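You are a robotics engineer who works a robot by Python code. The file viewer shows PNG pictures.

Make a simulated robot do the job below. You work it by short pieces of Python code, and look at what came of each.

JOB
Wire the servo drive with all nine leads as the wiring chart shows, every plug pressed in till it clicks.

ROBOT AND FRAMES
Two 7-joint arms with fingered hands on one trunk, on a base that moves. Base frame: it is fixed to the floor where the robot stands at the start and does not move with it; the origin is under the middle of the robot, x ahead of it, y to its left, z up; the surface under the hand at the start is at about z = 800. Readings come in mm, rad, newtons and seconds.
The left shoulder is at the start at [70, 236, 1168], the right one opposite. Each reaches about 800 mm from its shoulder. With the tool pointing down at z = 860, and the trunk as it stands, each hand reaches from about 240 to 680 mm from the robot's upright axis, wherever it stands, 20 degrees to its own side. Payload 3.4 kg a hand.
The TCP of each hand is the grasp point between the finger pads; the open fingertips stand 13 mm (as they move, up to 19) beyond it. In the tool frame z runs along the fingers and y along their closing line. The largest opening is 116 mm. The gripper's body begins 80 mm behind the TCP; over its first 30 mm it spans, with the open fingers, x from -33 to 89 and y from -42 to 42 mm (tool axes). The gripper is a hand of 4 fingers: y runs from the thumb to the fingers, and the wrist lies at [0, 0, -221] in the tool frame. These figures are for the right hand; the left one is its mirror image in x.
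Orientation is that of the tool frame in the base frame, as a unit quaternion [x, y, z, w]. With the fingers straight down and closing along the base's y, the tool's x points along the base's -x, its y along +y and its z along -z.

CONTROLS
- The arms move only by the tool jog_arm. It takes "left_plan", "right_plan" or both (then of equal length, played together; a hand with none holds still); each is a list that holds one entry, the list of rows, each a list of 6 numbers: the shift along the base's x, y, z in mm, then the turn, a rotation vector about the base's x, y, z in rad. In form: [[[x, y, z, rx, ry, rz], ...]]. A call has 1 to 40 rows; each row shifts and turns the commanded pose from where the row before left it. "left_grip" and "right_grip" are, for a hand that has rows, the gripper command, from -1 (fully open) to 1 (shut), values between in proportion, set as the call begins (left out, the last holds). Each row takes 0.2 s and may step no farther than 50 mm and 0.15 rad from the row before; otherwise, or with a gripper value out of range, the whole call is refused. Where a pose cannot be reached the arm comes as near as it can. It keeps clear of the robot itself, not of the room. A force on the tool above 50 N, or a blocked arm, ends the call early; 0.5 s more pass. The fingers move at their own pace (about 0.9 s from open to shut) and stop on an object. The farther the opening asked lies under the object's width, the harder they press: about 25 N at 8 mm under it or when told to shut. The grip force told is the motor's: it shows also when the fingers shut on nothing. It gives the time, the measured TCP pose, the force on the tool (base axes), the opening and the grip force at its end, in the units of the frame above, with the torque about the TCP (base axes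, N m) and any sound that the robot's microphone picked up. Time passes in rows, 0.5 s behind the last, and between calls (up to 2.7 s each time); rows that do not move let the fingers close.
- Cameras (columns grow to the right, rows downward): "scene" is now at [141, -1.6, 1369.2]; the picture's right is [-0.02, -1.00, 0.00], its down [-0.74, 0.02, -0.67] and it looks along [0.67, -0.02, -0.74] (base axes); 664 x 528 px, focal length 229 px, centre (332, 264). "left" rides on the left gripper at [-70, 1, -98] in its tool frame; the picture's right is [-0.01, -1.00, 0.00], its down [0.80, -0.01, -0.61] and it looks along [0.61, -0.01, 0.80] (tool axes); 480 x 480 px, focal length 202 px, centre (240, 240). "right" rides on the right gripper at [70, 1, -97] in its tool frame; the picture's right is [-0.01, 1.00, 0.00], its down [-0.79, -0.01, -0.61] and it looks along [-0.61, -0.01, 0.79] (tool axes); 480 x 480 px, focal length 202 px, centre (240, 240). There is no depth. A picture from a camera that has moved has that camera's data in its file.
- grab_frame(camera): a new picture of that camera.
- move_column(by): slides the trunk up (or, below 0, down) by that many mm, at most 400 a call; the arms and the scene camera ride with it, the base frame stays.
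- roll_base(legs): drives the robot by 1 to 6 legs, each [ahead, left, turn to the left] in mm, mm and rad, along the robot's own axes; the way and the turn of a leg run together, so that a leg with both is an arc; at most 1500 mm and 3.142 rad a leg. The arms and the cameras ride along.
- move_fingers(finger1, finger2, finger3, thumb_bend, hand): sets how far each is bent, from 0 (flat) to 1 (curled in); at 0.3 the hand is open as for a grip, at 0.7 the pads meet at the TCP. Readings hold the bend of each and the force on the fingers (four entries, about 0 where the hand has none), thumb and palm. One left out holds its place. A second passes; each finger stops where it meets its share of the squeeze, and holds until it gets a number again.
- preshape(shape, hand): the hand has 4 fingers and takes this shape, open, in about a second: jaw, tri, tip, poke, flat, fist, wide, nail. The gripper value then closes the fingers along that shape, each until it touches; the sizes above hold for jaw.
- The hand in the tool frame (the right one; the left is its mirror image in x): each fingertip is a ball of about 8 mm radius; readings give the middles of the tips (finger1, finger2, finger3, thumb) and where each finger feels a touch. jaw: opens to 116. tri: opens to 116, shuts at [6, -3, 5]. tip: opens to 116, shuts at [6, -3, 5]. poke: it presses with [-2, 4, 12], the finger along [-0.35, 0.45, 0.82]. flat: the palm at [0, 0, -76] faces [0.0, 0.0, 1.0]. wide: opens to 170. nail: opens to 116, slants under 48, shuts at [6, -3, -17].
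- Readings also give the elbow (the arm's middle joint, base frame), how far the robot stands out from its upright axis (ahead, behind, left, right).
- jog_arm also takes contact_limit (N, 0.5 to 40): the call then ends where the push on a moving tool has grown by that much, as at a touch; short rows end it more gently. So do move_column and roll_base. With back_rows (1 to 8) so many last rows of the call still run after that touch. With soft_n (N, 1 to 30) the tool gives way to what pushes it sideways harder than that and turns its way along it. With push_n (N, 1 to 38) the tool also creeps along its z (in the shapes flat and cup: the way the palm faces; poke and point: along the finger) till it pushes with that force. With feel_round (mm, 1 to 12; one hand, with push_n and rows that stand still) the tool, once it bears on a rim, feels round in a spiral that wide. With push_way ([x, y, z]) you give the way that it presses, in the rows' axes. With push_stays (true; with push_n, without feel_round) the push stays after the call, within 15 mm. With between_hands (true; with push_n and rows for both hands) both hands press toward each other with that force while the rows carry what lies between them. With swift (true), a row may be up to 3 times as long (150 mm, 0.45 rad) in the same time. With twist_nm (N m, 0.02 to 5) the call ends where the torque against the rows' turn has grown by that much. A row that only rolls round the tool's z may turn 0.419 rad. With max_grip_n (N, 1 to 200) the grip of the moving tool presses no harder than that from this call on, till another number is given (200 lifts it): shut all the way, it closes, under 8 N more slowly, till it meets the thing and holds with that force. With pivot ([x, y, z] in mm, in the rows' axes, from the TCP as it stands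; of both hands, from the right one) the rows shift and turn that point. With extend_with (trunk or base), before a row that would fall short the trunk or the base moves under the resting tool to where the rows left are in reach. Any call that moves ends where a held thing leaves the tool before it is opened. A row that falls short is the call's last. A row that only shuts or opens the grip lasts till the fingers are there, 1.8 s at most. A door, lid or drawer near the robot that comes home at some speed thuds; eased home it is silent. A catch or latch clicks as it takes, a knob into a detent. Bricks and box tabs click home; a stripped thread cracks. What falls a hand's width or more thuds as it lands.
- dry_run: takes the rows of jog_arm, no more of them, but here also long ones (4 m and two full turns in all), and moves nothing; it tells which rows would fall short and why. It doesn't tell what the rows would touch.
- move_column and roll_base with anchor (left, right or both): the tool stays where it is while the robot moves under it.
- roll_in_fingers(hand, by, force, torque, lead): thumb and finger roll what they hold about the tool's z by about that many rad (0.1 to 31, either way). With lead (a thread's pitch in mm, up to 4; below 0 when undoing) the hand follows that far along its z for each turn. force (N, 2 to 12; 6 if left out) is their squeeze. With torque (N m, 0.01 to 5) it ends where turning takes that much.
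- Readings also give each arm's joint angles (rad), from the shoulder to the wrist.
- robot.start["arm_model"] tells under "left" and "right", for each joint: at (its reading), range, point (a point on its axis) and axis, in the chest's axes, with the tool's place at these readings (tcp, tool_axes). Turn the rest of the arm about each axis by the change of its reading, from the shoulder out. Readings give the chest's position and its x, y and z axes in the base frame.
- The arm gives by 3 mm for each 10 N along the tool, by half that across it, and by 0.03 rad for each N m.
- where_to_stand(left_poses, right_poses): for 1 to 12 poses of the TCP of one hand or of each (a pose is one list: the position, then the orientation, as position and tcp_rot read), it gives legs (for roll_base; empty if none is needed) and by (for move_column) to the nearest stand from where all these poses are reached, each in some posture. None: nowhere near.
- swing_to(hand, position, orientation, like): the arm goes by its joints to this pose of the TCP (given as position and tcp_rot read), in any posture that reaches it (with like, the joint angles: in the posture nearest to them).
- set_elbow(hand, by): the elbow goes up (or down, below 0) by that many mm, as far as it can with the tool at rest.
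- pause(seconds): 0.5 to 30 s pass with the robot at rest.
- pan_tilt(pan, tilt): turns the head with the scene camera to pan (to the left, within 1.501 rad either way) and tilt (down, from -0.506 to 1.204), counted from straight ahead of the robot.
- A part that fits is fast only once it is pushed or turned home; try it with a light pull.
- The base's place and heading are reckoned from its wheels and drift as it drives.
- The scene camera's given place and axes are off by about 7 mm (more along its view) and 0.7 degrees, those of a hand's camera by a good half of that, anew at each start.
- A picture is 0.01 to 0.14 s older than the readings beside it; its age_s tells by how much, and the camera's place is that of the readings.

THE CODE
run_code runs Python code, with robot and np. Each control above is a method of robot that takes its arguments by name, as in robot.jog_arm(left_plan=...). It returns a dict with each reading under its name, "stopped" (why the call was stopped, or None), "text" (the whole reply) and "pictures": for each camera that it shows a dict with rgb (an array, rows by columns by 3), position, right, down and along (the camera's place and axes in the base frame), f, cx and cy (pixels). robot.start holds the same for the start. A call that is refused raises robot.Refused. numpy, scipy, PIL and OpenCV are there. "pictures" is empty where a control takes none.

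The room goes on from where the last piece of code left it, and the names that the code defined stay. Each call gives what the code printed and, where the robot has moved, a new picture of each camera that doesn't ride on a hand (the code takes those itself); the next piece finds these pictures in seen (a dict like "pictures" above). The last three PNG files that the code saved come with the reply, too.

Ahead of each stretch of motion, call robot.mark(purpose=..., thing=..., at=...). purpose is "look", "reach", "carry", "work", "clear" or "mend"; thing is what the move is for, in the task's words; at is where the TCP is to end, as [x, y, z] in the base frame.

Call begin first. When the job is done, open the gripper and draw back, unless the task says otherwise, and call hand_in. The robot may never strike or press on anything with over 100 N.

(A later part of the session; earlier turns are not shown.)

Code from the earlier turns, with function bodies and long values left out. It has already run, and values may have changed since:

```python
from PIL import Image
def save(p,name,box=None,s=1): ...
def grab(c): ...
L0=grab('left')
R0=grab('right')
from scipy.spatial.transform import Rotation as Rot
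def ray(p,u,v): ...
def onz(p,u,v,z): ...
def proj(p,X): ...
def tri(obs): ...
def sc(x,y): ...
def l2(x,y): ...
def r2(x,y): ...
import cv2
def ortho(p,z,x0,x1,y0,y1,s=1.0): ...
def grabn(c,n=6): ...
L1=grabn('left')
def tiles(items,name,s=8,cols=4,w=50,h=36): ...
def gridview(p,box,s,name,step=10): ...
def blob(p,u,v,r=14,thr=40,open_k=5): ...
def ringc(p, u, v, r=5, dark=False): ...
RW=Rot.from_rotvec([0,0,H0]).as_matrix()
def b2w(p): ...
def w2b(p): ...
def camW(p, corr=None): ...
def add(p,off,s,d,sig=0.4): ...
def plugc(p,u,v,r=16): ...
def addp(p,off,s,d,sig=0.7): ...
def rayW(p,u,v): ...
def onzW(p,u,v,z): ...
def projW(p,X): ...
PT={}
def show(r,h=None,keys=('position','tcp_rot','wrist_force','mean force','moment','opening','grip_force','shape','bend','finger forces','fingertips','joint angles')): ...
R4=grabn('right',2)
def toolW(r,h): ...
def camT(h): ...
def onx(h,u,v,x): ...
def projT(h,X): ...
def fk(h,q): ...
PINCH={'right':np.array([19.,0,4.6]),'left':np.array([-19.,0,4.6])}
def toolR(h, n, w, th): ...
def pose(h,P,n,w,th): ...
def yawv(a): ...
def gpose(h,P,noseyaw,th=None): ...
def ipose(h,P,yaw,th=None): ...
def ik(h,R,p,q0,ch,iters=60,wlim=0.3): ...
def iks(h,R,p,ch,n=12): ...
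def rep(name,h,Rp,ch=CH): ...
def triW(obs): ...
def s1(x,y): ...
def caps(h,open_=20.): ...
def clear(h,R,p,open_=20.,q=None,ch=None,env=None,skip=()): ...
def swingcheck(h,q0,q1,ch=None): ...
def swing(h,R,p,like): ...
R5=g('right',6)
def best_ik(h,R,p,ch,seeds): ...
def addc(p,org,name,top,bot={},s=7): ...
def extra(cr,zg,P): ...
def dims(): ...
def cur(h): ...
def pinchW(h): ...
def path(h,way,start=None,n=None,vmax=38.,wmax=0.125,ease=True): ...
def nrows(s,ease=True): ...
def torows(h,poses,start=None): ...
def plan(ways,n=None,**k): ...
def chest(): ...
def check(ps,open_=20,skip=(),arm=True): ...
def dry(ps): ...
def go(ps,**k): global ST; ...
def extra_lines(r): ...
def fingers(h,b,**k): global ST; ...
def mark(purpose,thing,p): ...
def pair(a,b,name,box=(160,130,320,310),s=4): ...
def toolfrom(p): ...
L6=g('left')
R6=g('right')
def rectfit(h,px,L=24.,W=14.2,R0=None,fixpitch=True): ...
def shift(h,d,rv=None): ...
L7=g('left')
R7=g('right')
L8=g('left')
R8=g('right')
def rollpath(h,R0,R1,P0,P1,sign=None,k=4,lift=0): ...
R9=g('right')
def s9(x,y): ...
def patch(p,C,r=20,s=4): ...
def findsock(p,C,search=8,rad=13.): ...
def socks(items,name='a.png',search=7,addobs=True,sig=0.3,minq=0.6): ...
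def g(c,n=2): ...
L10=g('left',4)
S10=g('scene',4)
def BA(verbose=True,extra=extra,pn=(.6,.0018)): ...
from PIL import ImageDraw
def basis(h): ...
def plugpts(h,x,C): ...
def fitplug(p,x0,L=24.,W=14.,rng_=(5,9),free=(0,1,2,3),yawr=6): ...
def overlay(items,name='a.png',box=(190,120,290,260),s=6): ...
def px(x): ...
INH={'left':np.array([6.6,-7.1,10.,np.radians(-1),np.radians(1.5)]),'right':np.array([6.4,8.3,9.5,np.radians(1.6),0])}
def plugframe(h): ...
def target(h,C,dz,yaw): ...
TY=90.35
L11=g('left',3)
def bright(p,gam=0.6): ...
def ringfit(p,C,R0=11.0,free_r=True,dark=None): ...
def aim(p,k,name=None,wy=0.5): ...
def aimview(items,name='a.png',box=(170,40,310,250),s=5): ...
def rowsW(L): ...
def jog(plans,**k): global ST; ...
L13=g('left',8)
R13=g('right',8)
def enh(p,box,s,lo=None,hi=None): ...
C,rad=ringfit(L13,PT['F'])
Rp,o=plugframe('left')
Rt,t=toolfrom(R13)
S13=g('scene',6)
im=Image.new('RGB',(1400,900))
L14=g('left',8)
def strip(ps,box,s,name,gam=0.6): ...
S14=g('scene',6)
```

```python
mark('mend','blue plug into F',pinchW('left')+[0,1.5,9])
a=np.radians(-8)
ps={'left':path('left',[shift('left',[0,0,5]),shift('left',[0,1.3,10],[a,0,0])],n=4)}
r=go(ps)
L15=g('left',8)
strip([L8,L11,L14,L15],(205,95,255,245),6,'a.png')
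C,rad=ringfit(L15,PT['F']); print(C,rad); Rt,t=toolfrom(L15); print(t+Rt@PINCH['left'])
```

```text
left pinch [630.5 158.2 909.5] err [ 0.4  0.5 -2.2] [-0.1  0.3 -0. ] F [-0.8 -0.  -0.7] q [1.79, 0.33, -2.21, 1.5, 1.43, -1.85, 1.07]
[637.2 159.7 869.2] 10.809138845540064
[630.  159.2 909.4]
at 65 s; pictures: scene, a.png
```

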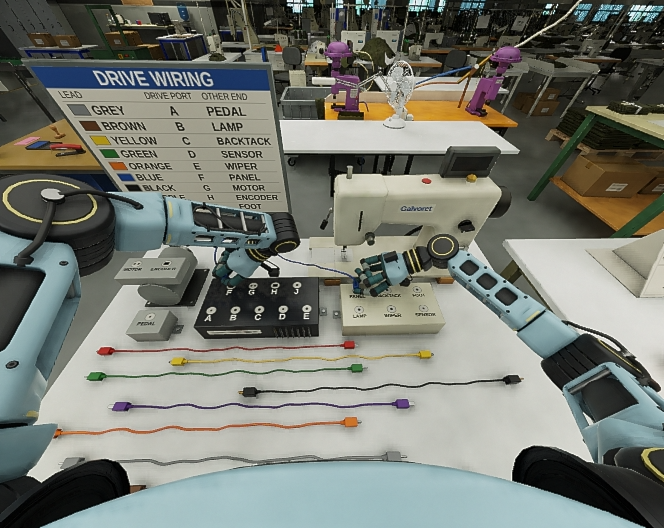

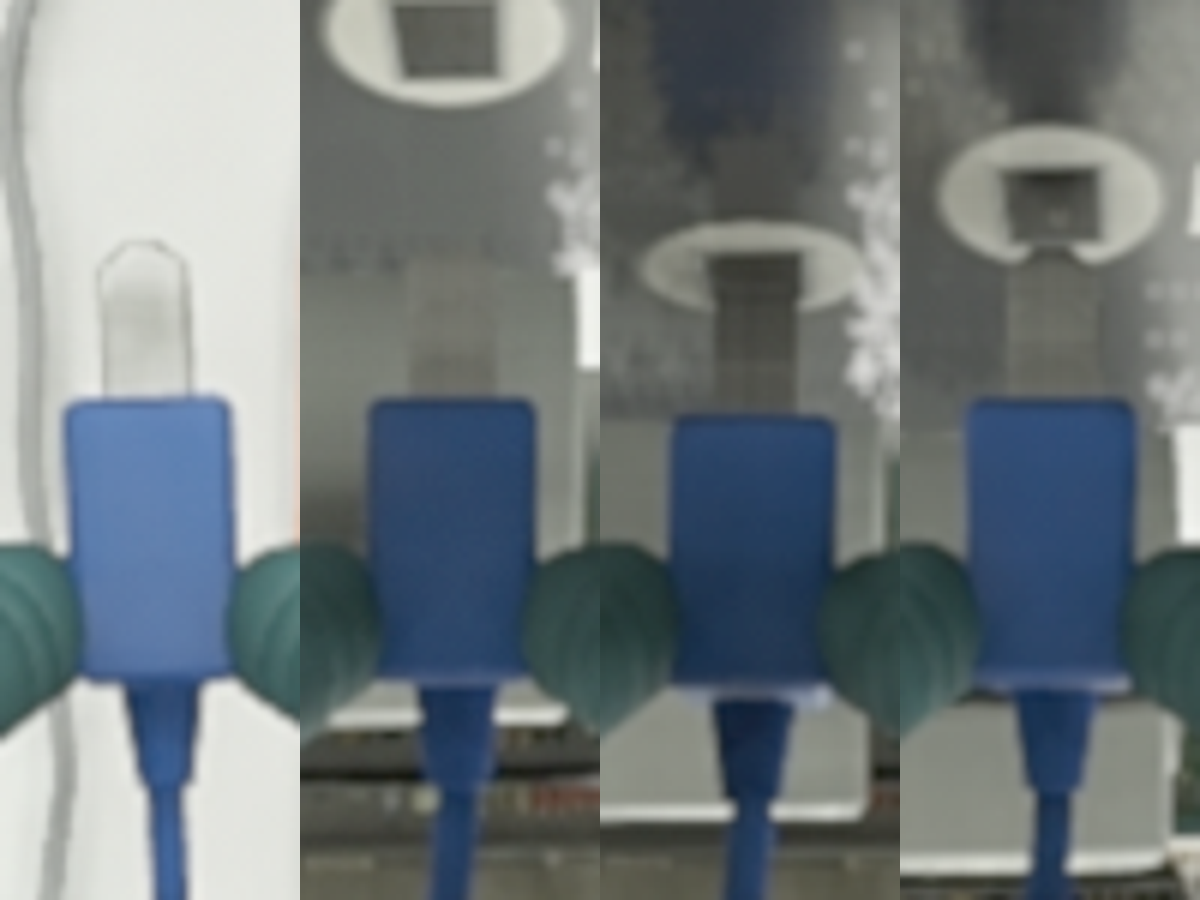

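```python
def boxview(items,name,s=12,w=36,h=36):
    im=Image.new('RGB',(len(items)*w*s if len(items)<=4 else 4*w*s,h*s*((len(items)+3)//4)))
    for i,(p,k,dm) in enumerate(items):
        C=PT[k].copy(); C[2]=800+dm[2]/2
        c=projW(p,C); u0=int(c[0])-w//2; v0=int(c[1])-h//2
        t=Image.fromarray(bright(p,.8)['rgb']).crop((u0,v0,u0+w,v0+h)).resize((w*s,h*s),Image.BICUBIC); d=ImageDraw.Draw(t)
        V=np.array([[a*dm[1]/2,b*dm[0]/2,c_*dm[2]/2] for a in (-1,1) for b in (-1,1) for c_ in (-1,1)])+C
        U=(projW(p,V)-[u0,v0])*s
        for a in range(8):
            for b in range(a):
                if bin(a^b).count('1')==1: d.line([tuple(U[a]),tuple(U[b])],fill=(255,255,0))
        im.paste(t,((i%4)*w*s,(i//4)*h*s))
    im.save(name)
dm=(24,14,14)
boxview([(R5,'purpleR',dm),(R4,'purpleR',dm),(S10,'purpleL',dm),(S10,'purpleR',dm),(L1,'purpleL',dm),(R0,'purpleR',dm),(L0,'blueL',dm),(S10,'blackL',(24,14,20)),(L10,'greenL',dm),(L10,'redL',dm),(S10,'greenL',dm),(R9,'blackL',(24,14,20))],'a.png',10)
```

```text
at 65 s; pictures: a.png
```

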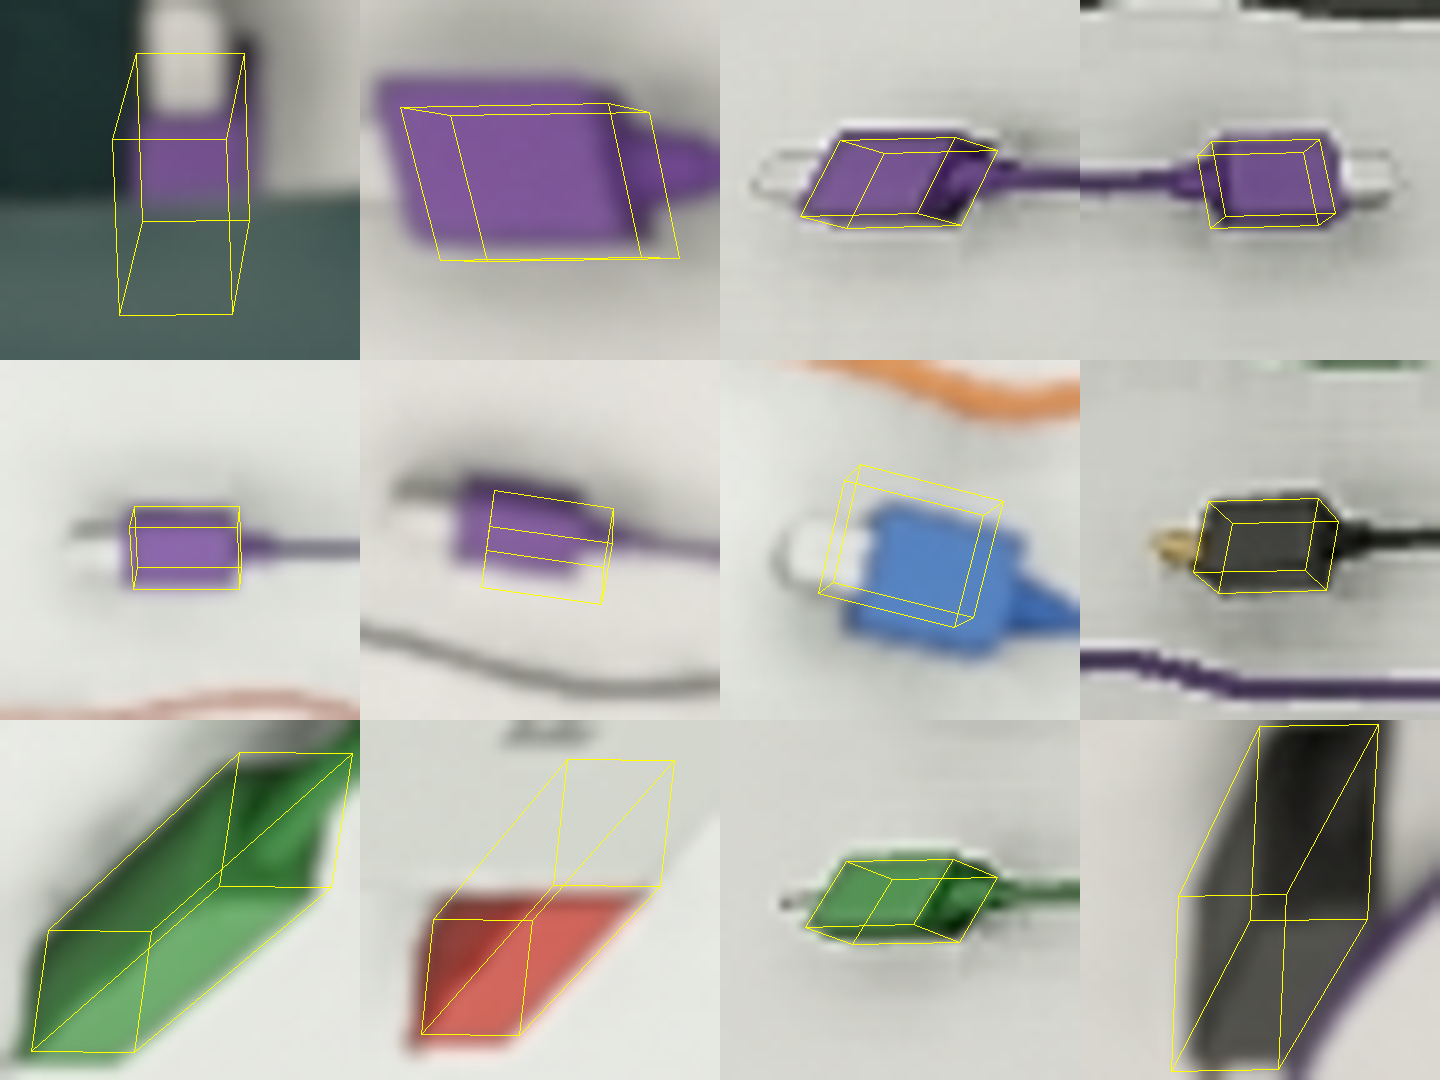

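```python
DIM={'left':(25.4,15.,15.4),'right':(25.4,15.,15.4)}
def plugframe(h):
    x=INH[h];L,W,H=DIM[h]
    o,a,b=plugpts(h,x,[[L/2,0,-H/2],[L/2+1,0,-H/2],[L/2,0,-H/2+1]])
    n=a-o;w=b-o
    return np.stack([n,np.cross(w,n),w],1),o
for p in (L6,L7,L8,R6,R7,R8):
    x=fitplug(p,[6.5,0,4,0,0],L=25.4,W=15,rng_=(2,10)); print(p['cam'],px(x))
INH['left']=np.array([7.0,-7.6,3.9,np.radians(-.7),np.radians(2.5)])
x=fitplug(L15,INH['left'],L=25.4,W=15,rng_=(1,1),free=(0,1,3),yawr=3);print(px(x))
Rt,t=toolfrom(L15); Rp,o=plugframe('left'); face=t+Rt@o; n=Rt@Rp[:,0]
print('tip now',face+14*n,'lean',np.degrees(n))
tl=target('left',[637.2,159.9,869.2],14+2,TY)
d=(tl[1]+tl[0]@PINCH['left'])-(t+Rt@PINCH['left']); rv=Rot.from_matrix(tl[0]@Rt.T).as_rotvec(); print(d,np.degrees(rv))
```

```text
left [s 6.8 lat 0.4 top 4.1 yaw 0.0 pitch 0.0]
left [s 7.2 lat -6.6 top 3.0 yaw -5.3 pitch 0.0]
left [s 7.6 lat -7.7 top 1.4 yaw -3.2 pitch 0.0]
right [s 6.6 lat -1.8 top 3.2 yaw -1.0 pitch 0.0]
right [s 6.5 lat 8.9 top 2.7 yaw 0.6 pitch 0.0]
right [s 6.5 lat 8.9 top 2.6 yaw 1.2 pitch 0.0]
[s 6.9 lat -7.6 top 3.9 yaw 0.8 pitch 2.5]
tip now [637.2 158.6 875.5] lean [ -0.4  -7.  -56.9]
[-0.3 -2.9 -4.5] [ 7.  -0.4  0. ]
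at 65 s; pictures: none, as the robot has not moved
```

```python
mark('work','blue plug into F',pinchW('left')+d+[0,0,-16])
ps={'left':path('left',[shift('left',d,rv)],n=3)}
ps['left']+= [(ps['left'][-1][0],ps['left'][-1][1]+[0,0,-z]) for z in (1.5,3,4.5,6)]
r=go(ps)
r=jog({'left':[[0,0,0]]*8},push_n=8,push_way=[0,0,-1])
L16=g('left',4)
strip([L14,L15,L16],(195,95,265,245),6,'a.png')
```

```text
left pinch [629.9 153.7 902.3] err [-0.5 -1.7  3.3] [-0.1 -0.3  0.1] F [-0.1 -2.4  8.7] q [1.74, 0.23, -2.25, 1.42, 1.4, -1.91, 1.1]
left pinch [630.  153.3 902.3] F [-0.7 -1.   6.6] mean [-0.  -2.4  8.2] M [-0.03, -0.02, -0.04] fing 11.9 12.3
at 68 s; pictures: scene, a.png
```

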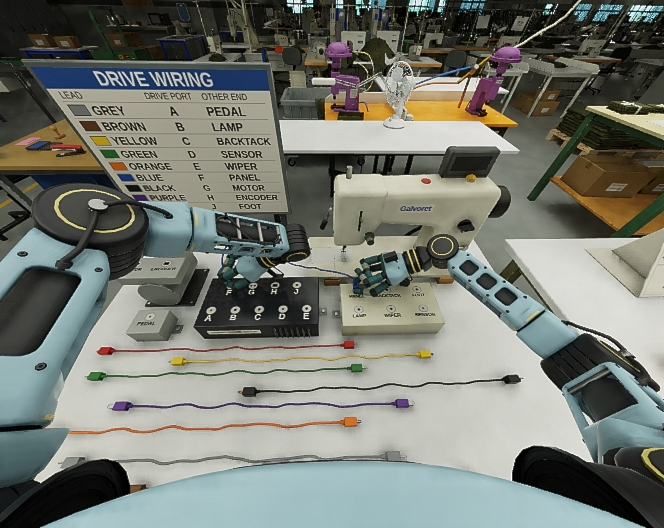

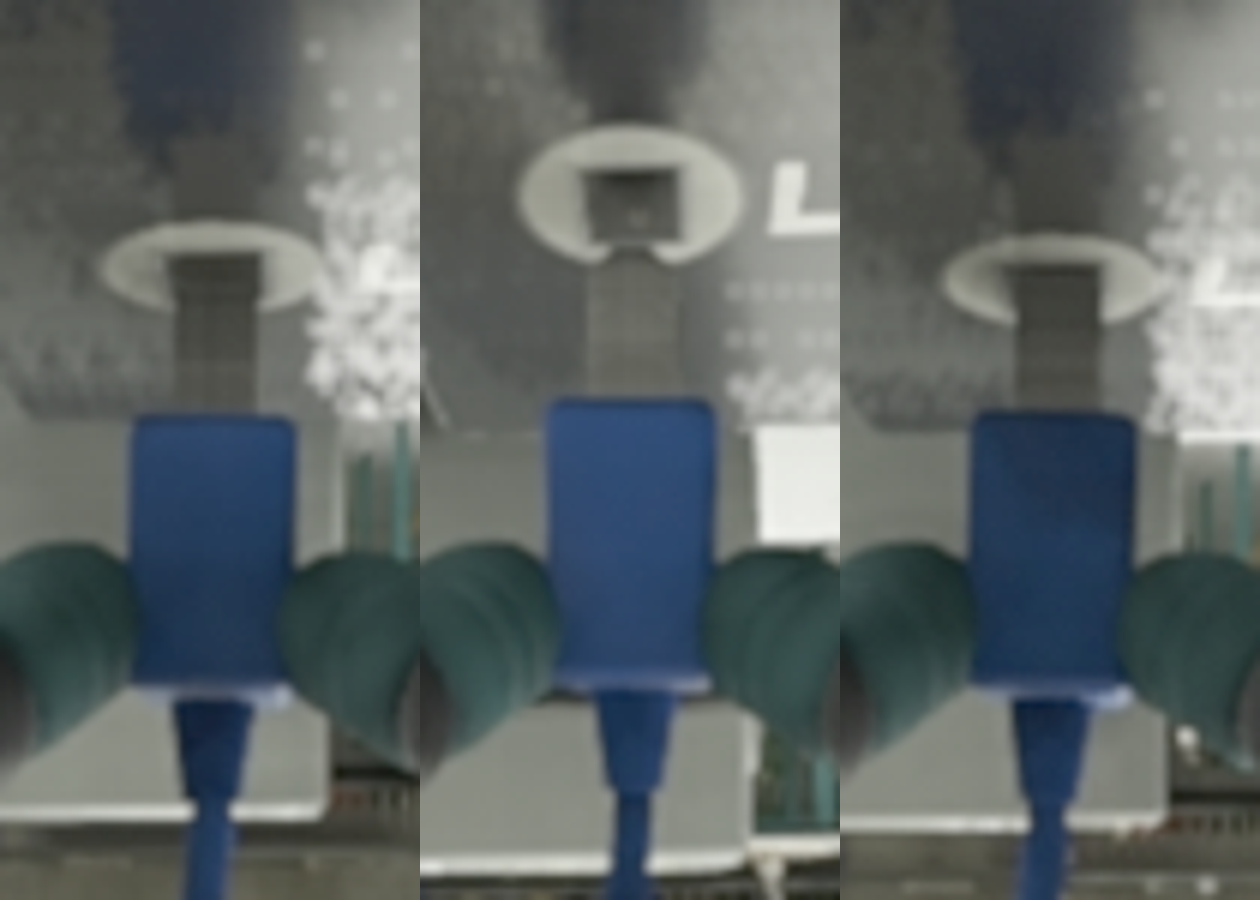

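```python
r=jog({'left':[[0,2,0],[0,2,0]]+[[0,0,0]]*8},push_n=13,push_way=[0,0,-1])
L17=g('left',4)
strip([L15,L16,L17],(195,95,265,245),6,'a.png')
```

```text
left pinch [630.3 157.4 901.3] F [ 0.2 -2.6 12.2] mean [-0.1 -3.2 11.9] M [-0.13, -0.05, -0.01] fing 12.0 13.1
at 71 s; pictures: scene, a.png
```

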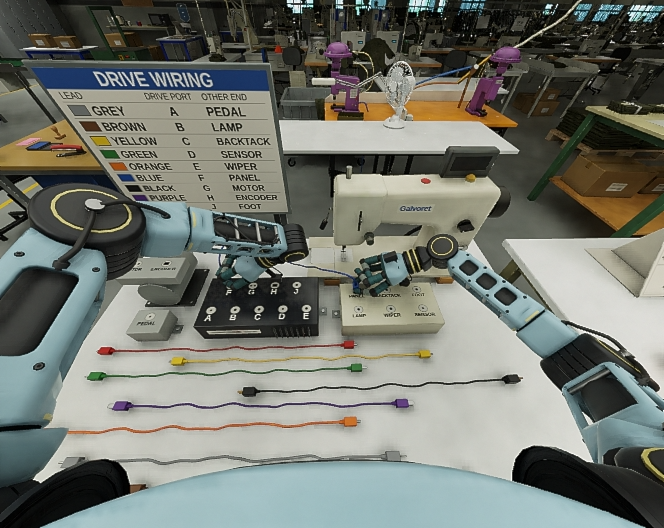

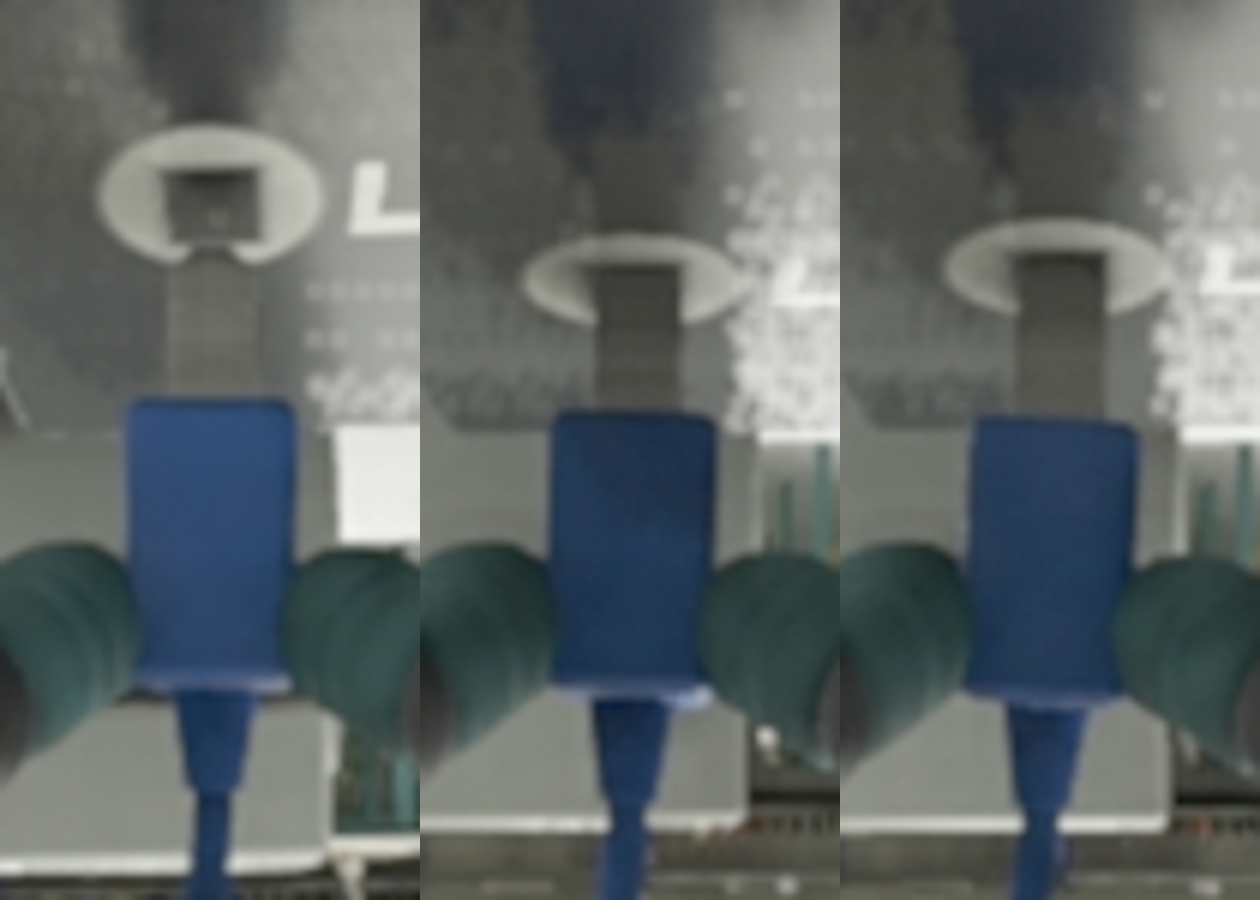

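```python
L17=g('left',12)
def enh2(p,box,s,lo,hi):
    a=p['rgb'][box[1]:box[3],box[0]:box[2]].astype(np.float32).mean(2)
    a=cv2.resize(a,None,fx=s,fy=s,interpolation=cv2.INTER_CUBIC)
    return Image.fromarray((np.clip((a-lo)/(hi-lo),0,1)*255).astype(np.uint8))
im=Image.new('L',(1500,700))
for i,p in enumerate((L15,L13,L14,L16,L17)):
    print(p['rgb'][125:165:2,231].mean(1).round(0))
    im.paste(enh2(p,(216,110,246,180),10,5,60),(300*i,0))
im.save('a.png')
```

```text
[18. 26. 34. 52. 44. 57. 34. 49. 52. 53. 54. 57. 59. 59. 55. 50. 52. 56. 39. 37.]
[ 29.  35. 102. 104.  60.  19.  18.  21.  24.  26.  28.  30.  31.  34.  37.  41.  37.  37.  40.  28.]
[ 31.  31.  30.  47. 106.  99.  37.  21.  21.  25.  24.  28.  30.  30.  31.  37.  38.  37.  38.  39.]
[27. 27. 26. 25. 34. 83. 72. 25. 25. 23. 26. 26. 26. 30. 31. 35. 31. 33. 35. 24.]
[28. 28. 25. 53. 91. 78. 23. 22. 25. 27. 28. 29. 32. 36. 41. 41. 42. 39. 41. 41.]
at 71 s; pictures: a.png
```

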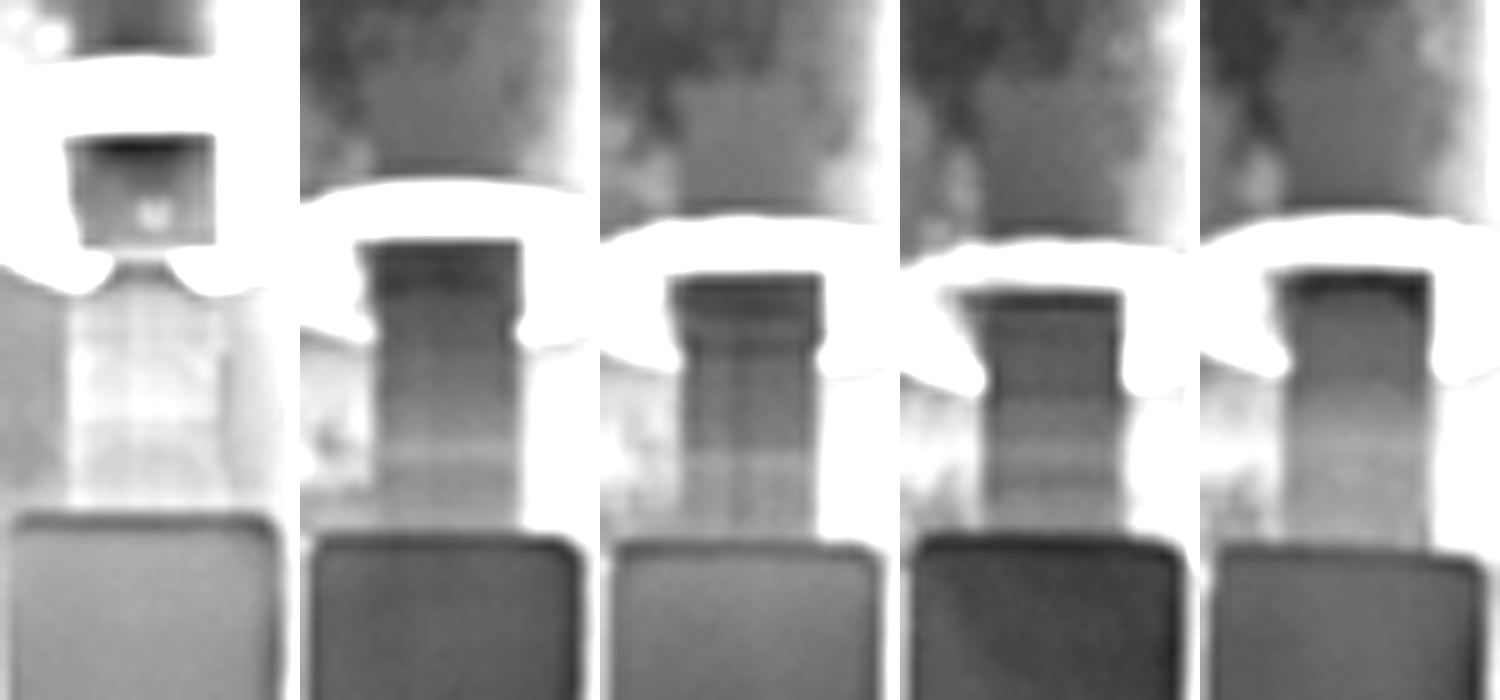

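```python
r=jog({'left':[[0,-1,-.5],[0,0,-1],[0,0,-1]]+[[0,0,0]]*3})
L18=g('left',4)
strip([L16,L17,L18],(195,95,265,245),6,'a.png')
```

```text
left pinch [629.1 156.1 899.1] F [ 0.3 -3.3 12.7] mean [ 0.3 -4.2 12.4] M [-0.11, -0.09, -0.01] fing 12.2 13.4
at 72 s; pictures: scene, a.png
```

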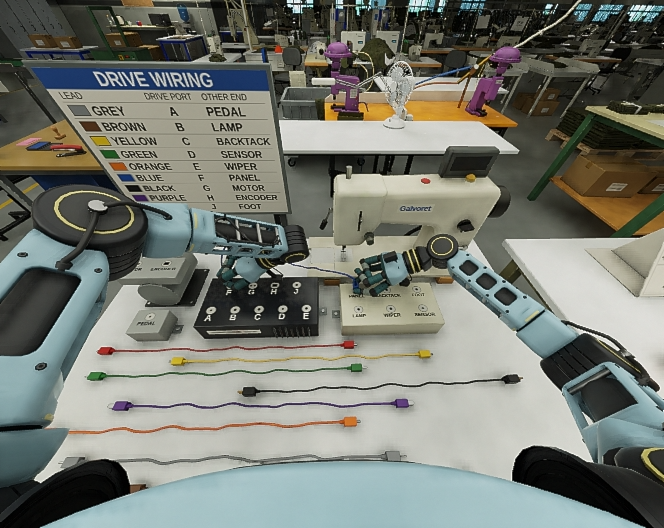

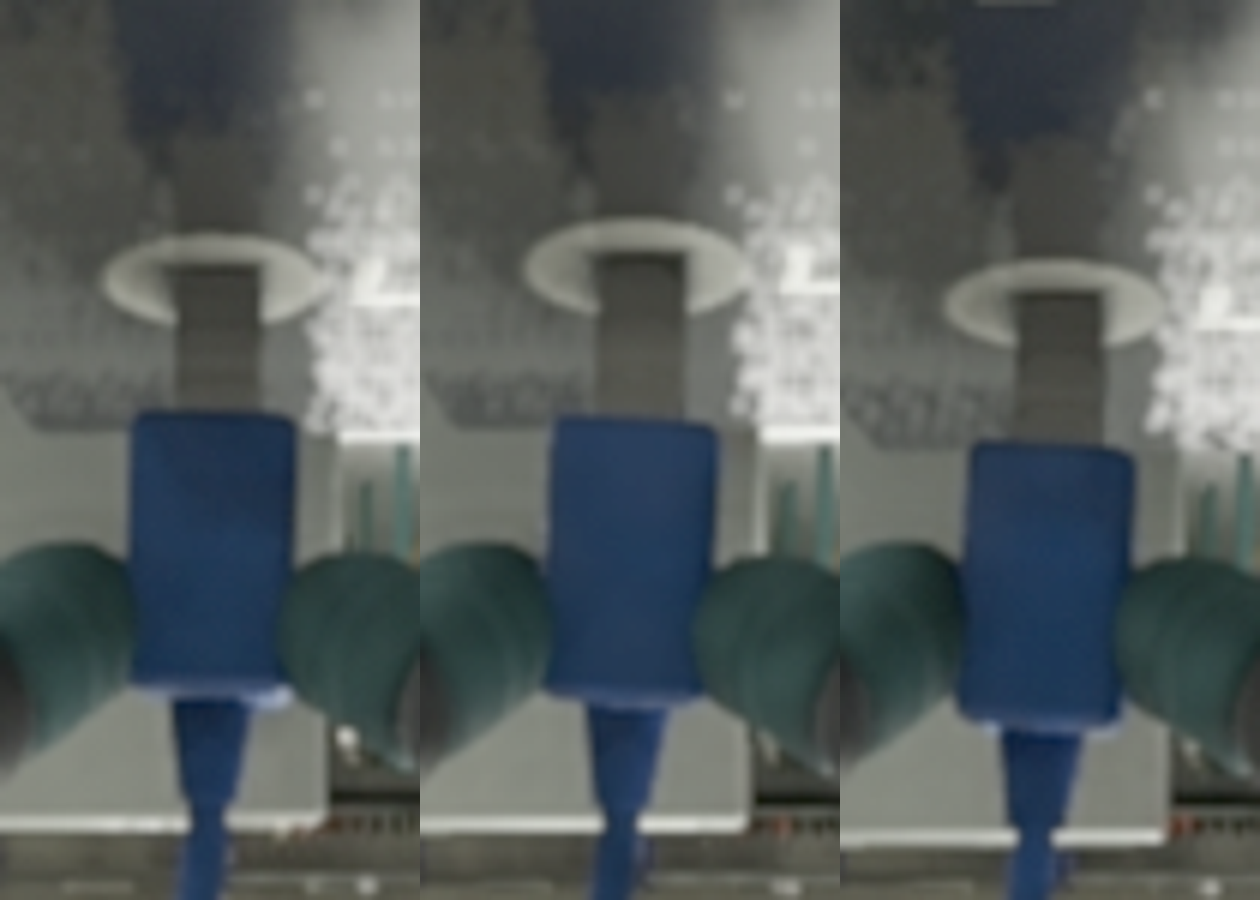

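```python
mark('mend','blue plug into F',pinchW('left')+[0,.5,-6])
a=np.radians(-6)
w1=shift('left',[0.3,0.2,7],[a/2,0,0]); w2=shift('left',[0.5,0.3,7],[a,0,0])
ps={'left':[shift('left',[0,0,4]),w1,w2,w2]+[(w2[0],w2[1]+[0,0,-z]) for z in (2,3.5,5,6.5,8,8,8)]}
r=go(ps)
print(RW.T@np.array(r['left_mean force']),RW.T@np.array(r['left_moment'])*1000)
L19=g('left',4)
strip([L15,L18,L19],(195,95,265,245),6,'a.png')
```

```text
left pinch [629.9 157.5 898.7] err [0.3 1.1 0.6] [ 0.1 -0.1 -0.1] F [ 0.7 -3.3 12.7] q [1.75, 0.31, -2.21, 1.48, 1.39, -1.85, 1.1]
[-0.3 -1.9 12.9] [-89.8 -66.6 -20. ]
at 74 s; pictures: scene, a.png
```

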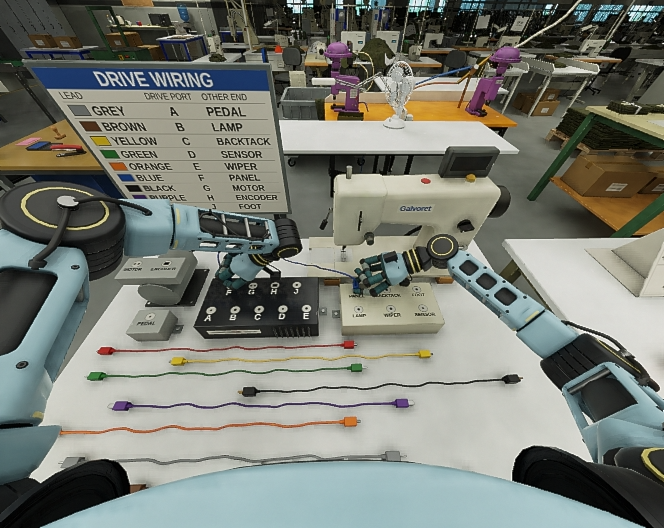

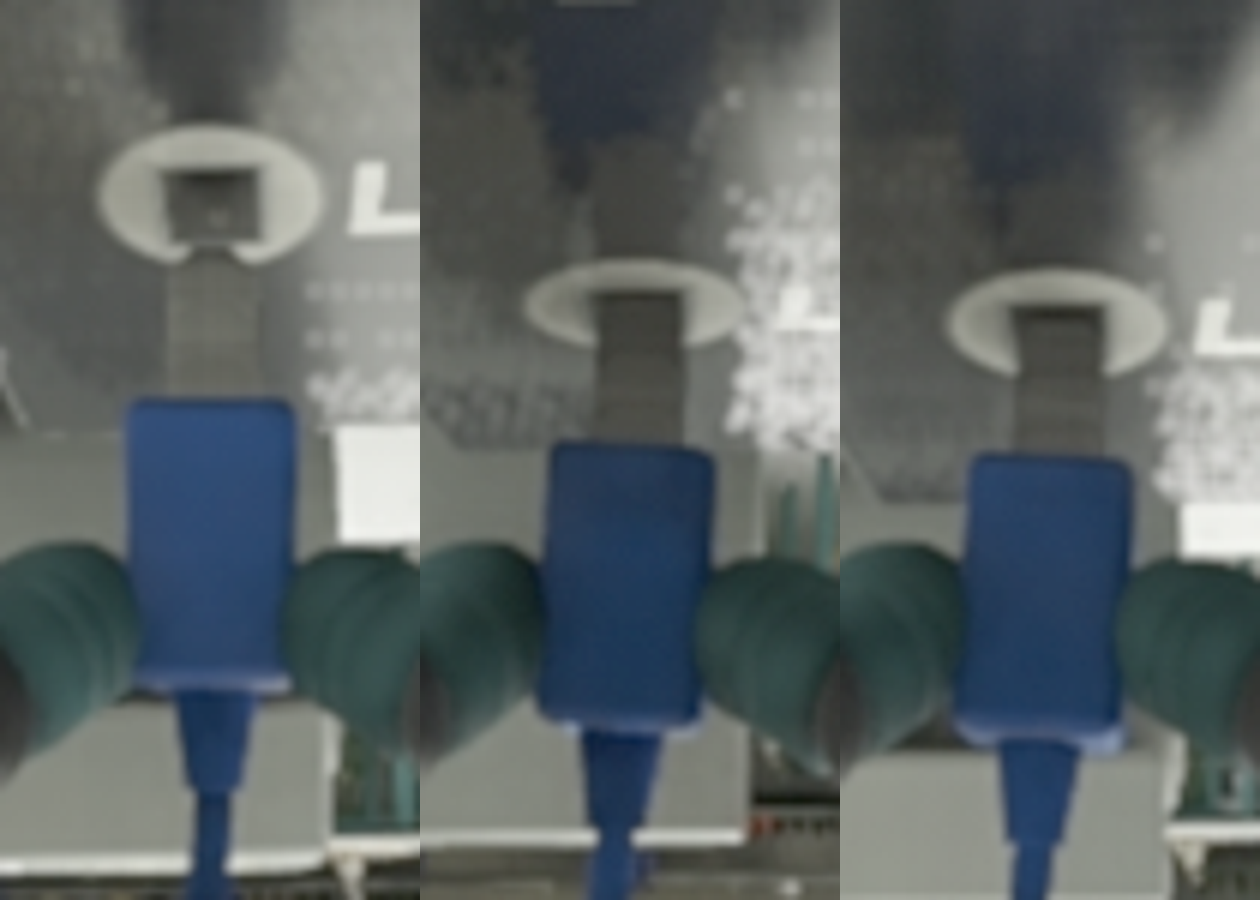

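```python
r=jog({'left':[[0,0,2],[0,0,1.5],[0,0,0]]})
r=jog({'left':[[0,-1,0]]*5+[[0,0,0]]*3},push_n=3,push_way=[0,0,-1])
L20=g('left',4)
strip([L18,L19,L20],(195,95,265,245),6,'a.png')
```

```text
left pinch [630.5 157.2 898.5] F [-0.1 -0.6  5. ] mean [0. 0. 0.] M [-0.06, -0.02, -0.01] fing 12.0 12.4
left pinch [630.5 154.2 896.9] F [-0.1  0.1  0.5] mean [ 0.5 -0.1  0.8] M [-0.03, -0.01, 0.02] fing 11.8 10.8
at 80 s; pictures: scene, a.png
```

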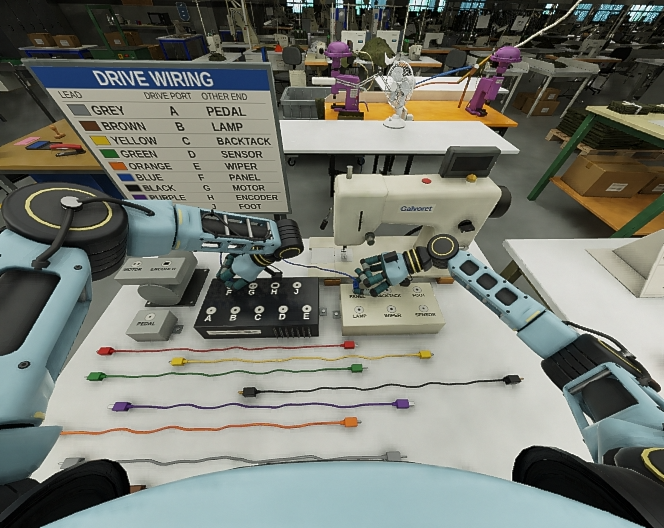

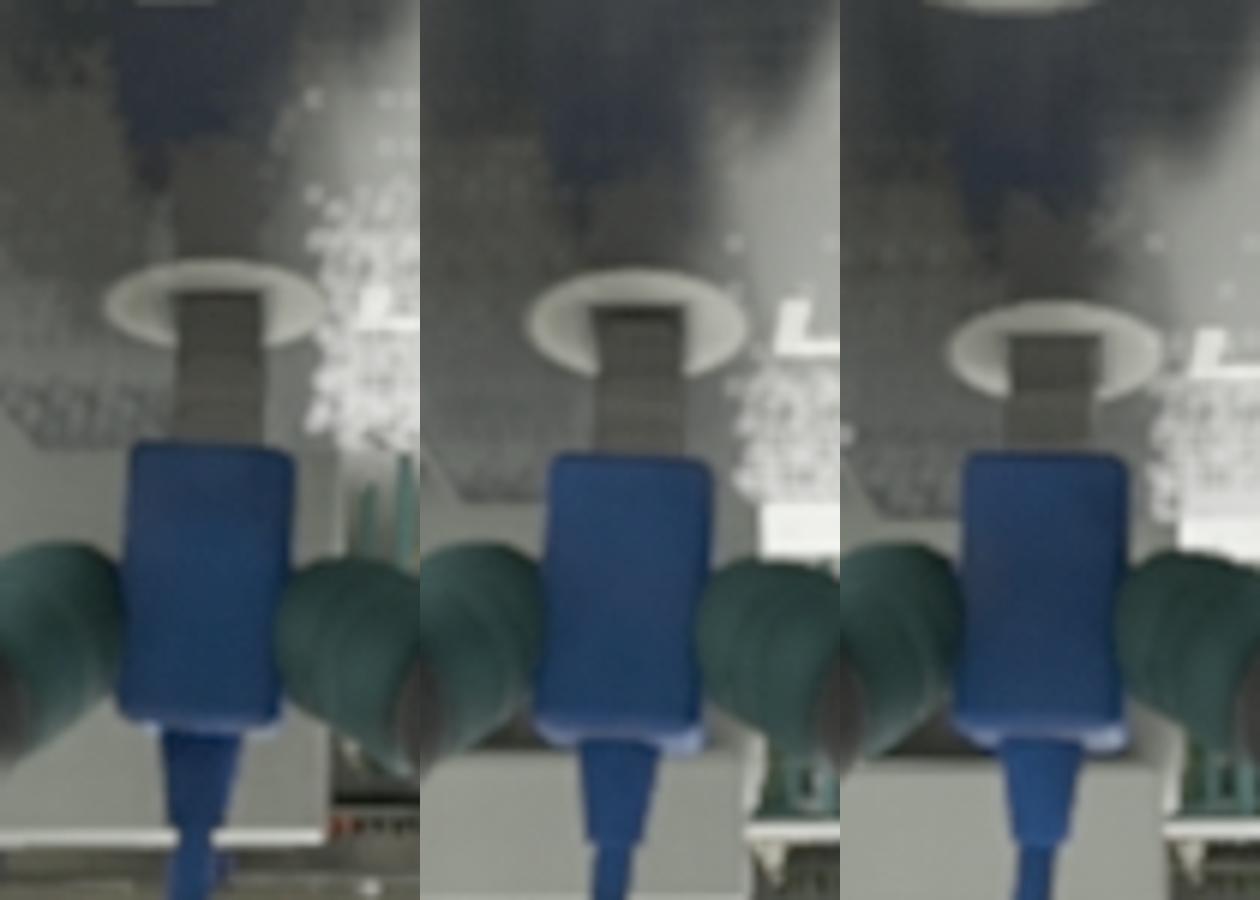

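```python
mark('work','blue plug into F',pinchW('left')+[0,0,-11])
r=jog({'left':[[0,0,0]]*8},push_n=9,push_way=[0,0,-1])
L21=g('left',4)
strip([L19,L20,L21],(195,95,265,245),6,'a.png')
```

```text
left pinch [630.3 152.7 891.5] F [-0.6  0.7  5.4] mean [0.  0.4 4.4] M [-0.03, 0.0, -0.01] fing 10.9 12.1
at 82 s; pictures: scene, a.png
```

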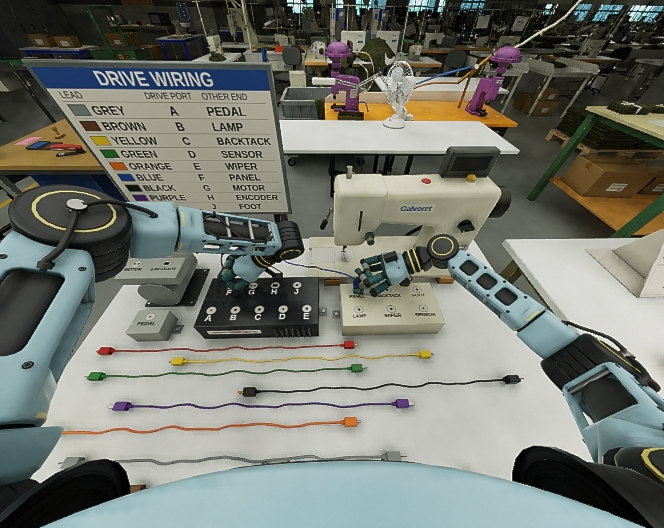

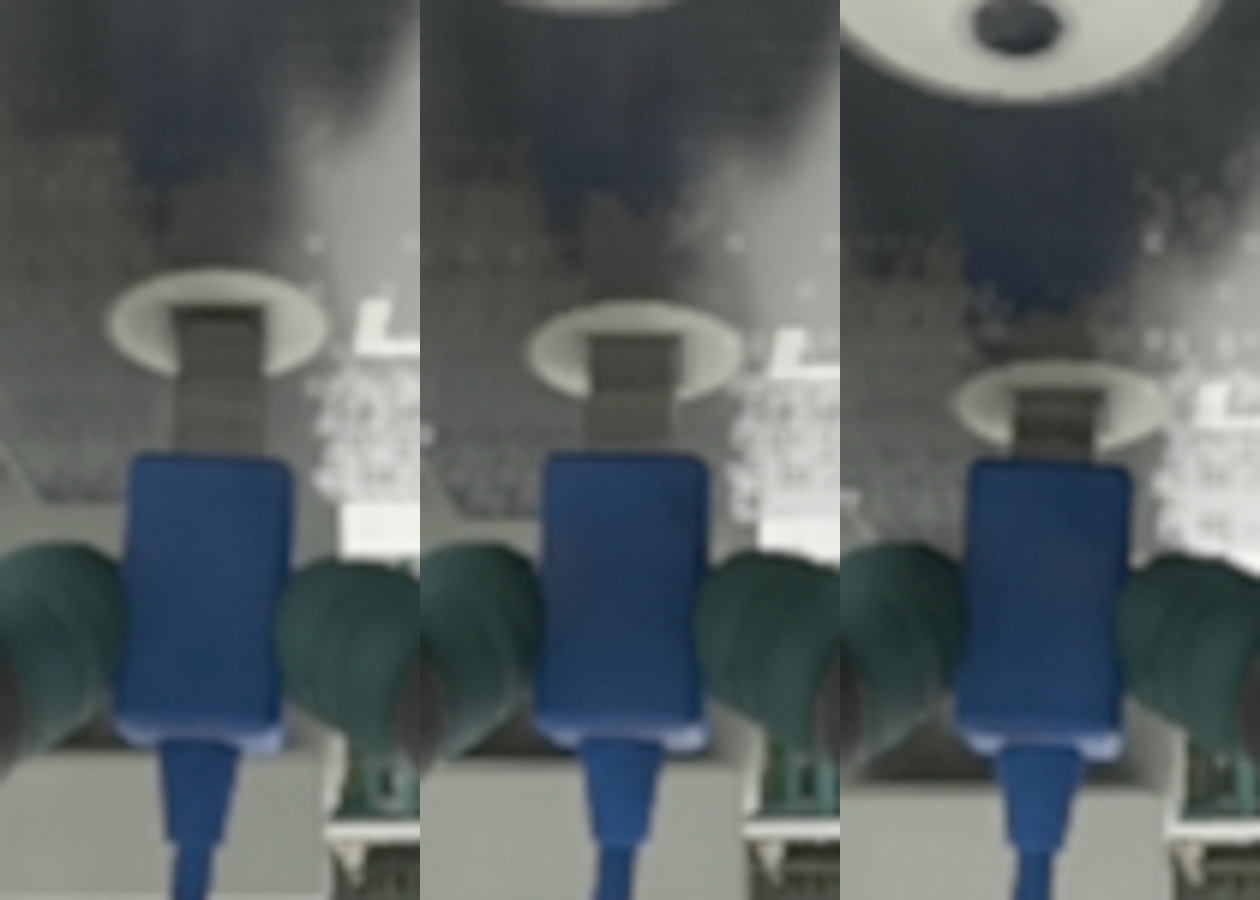

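```python
r=jog({'left':[[0,.2,-1]]*3+[[0,0,0]]*6},push_n=11,push_way=[0,0,-1])
L22=g('left',4)
strip([L20,L21,L22],(195,95,265,245),6,'a.png')
print([k for k in r.keys() if not k.startswith('left') and not k.startswith('right')])
```

```text
left pinch [630.5 153.2 890.4] F [-1.5  0.  10.5] mean [-1.4 -0.4 10.5] M [-0.04, -0.07, -0.04] fing 11.0 13.3
['stopped', 'text', 'time', 'trunk travel left (down, up)', 'robot x, y, heading', 'stands out', 'chest position', 'chest axes', 'head pan, tilt', 'pictures']
at 84 s; pictures: scene, a.png
```

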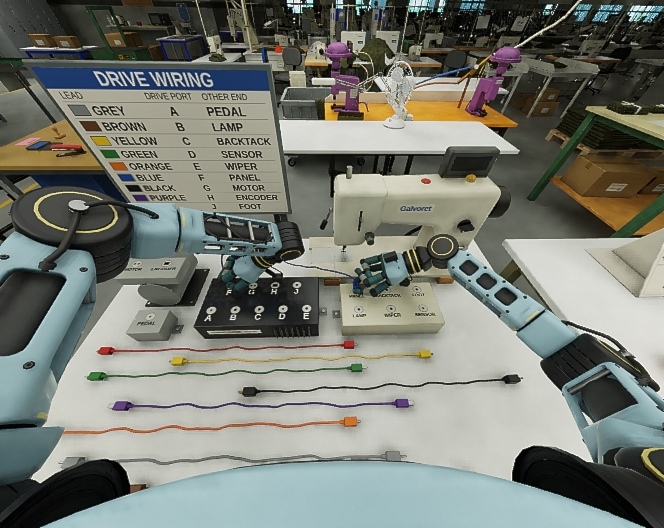

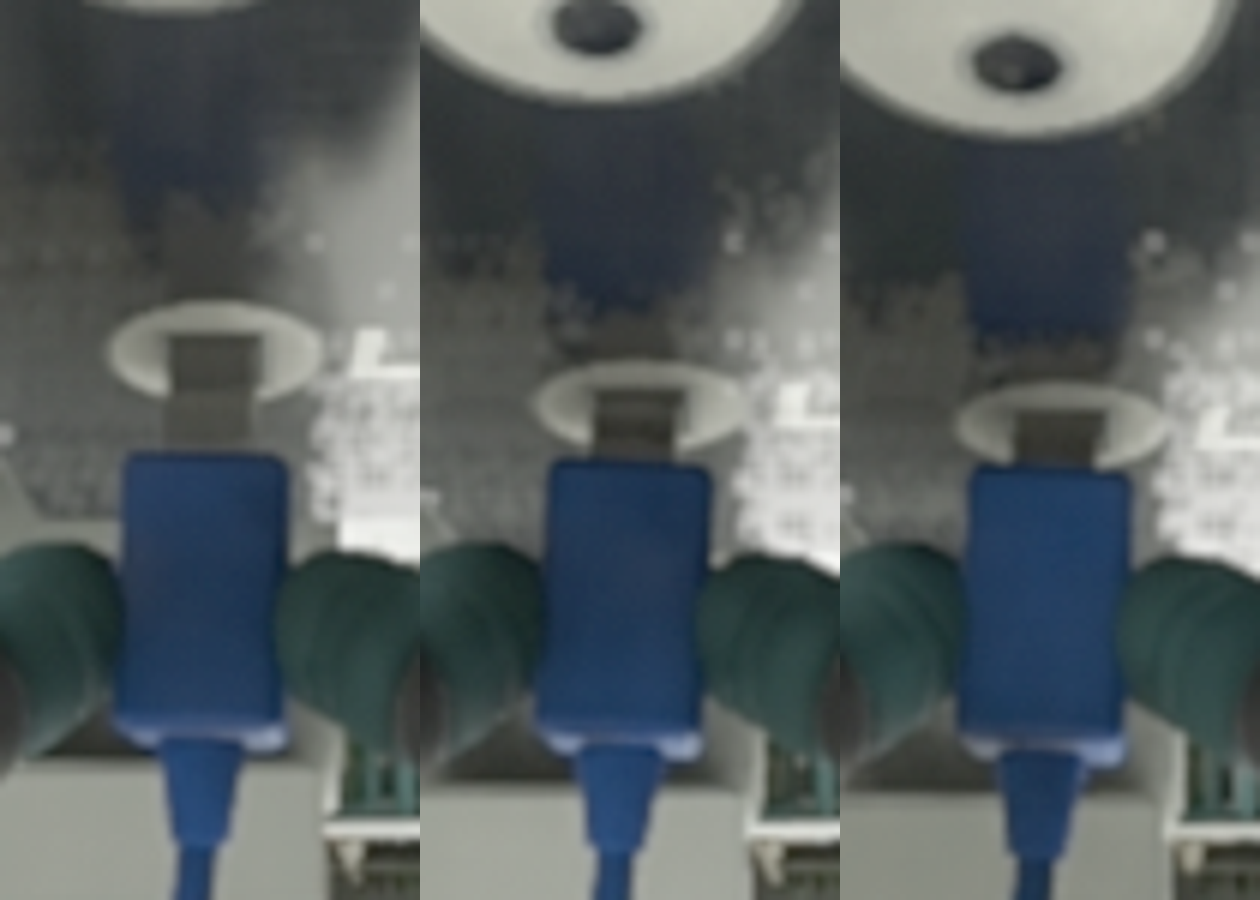

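```python
r=jog({'left':[[0,0,1.5],[0,0,1]]})
fingers('left',0.585)
r=jog({'left':[[3,2,6],[3,2.5,8],[1,1,4]]})
L23=g('left',3)
fingers('left',0.685)
L24=g('left',3)
strip([L23,L24],(180,130,290,290),6,'a.png')
```

```text
left pinch [630.5 153.6 890.9] F [-0.8 -0.1  4.9] mean [0. 0. 0.] M [-0.01, -0.03, -0.06] fing 11.0 12.4
left bend [0.57, 0.84, 1.0, 0.57] forces [0.1, 0.0, 0.0, 0.0, 0.0, 0.1] tips [-18.7, 27.6, 5.4] [-17.6, -23.6, 3.3] open 36.1 grip 0.0
left pinch [636.  158.8 906.5] F [-0.1 -0.   0.3] mean [0. 0. 0.] M [0.02, 0.03, -0.02] fing 0.0 0.0
left bend [0.7, 0.84, 1.0, 0.68] forces [4.8, 0.0, 0.0, 0.0, 2.4, 0.1] tips [-18.2, 8.3, 3.5] [-17.9, -11.2, 5.5] open 4.7 grip 3.6
at 88 s; pictures: scene, a.png
```

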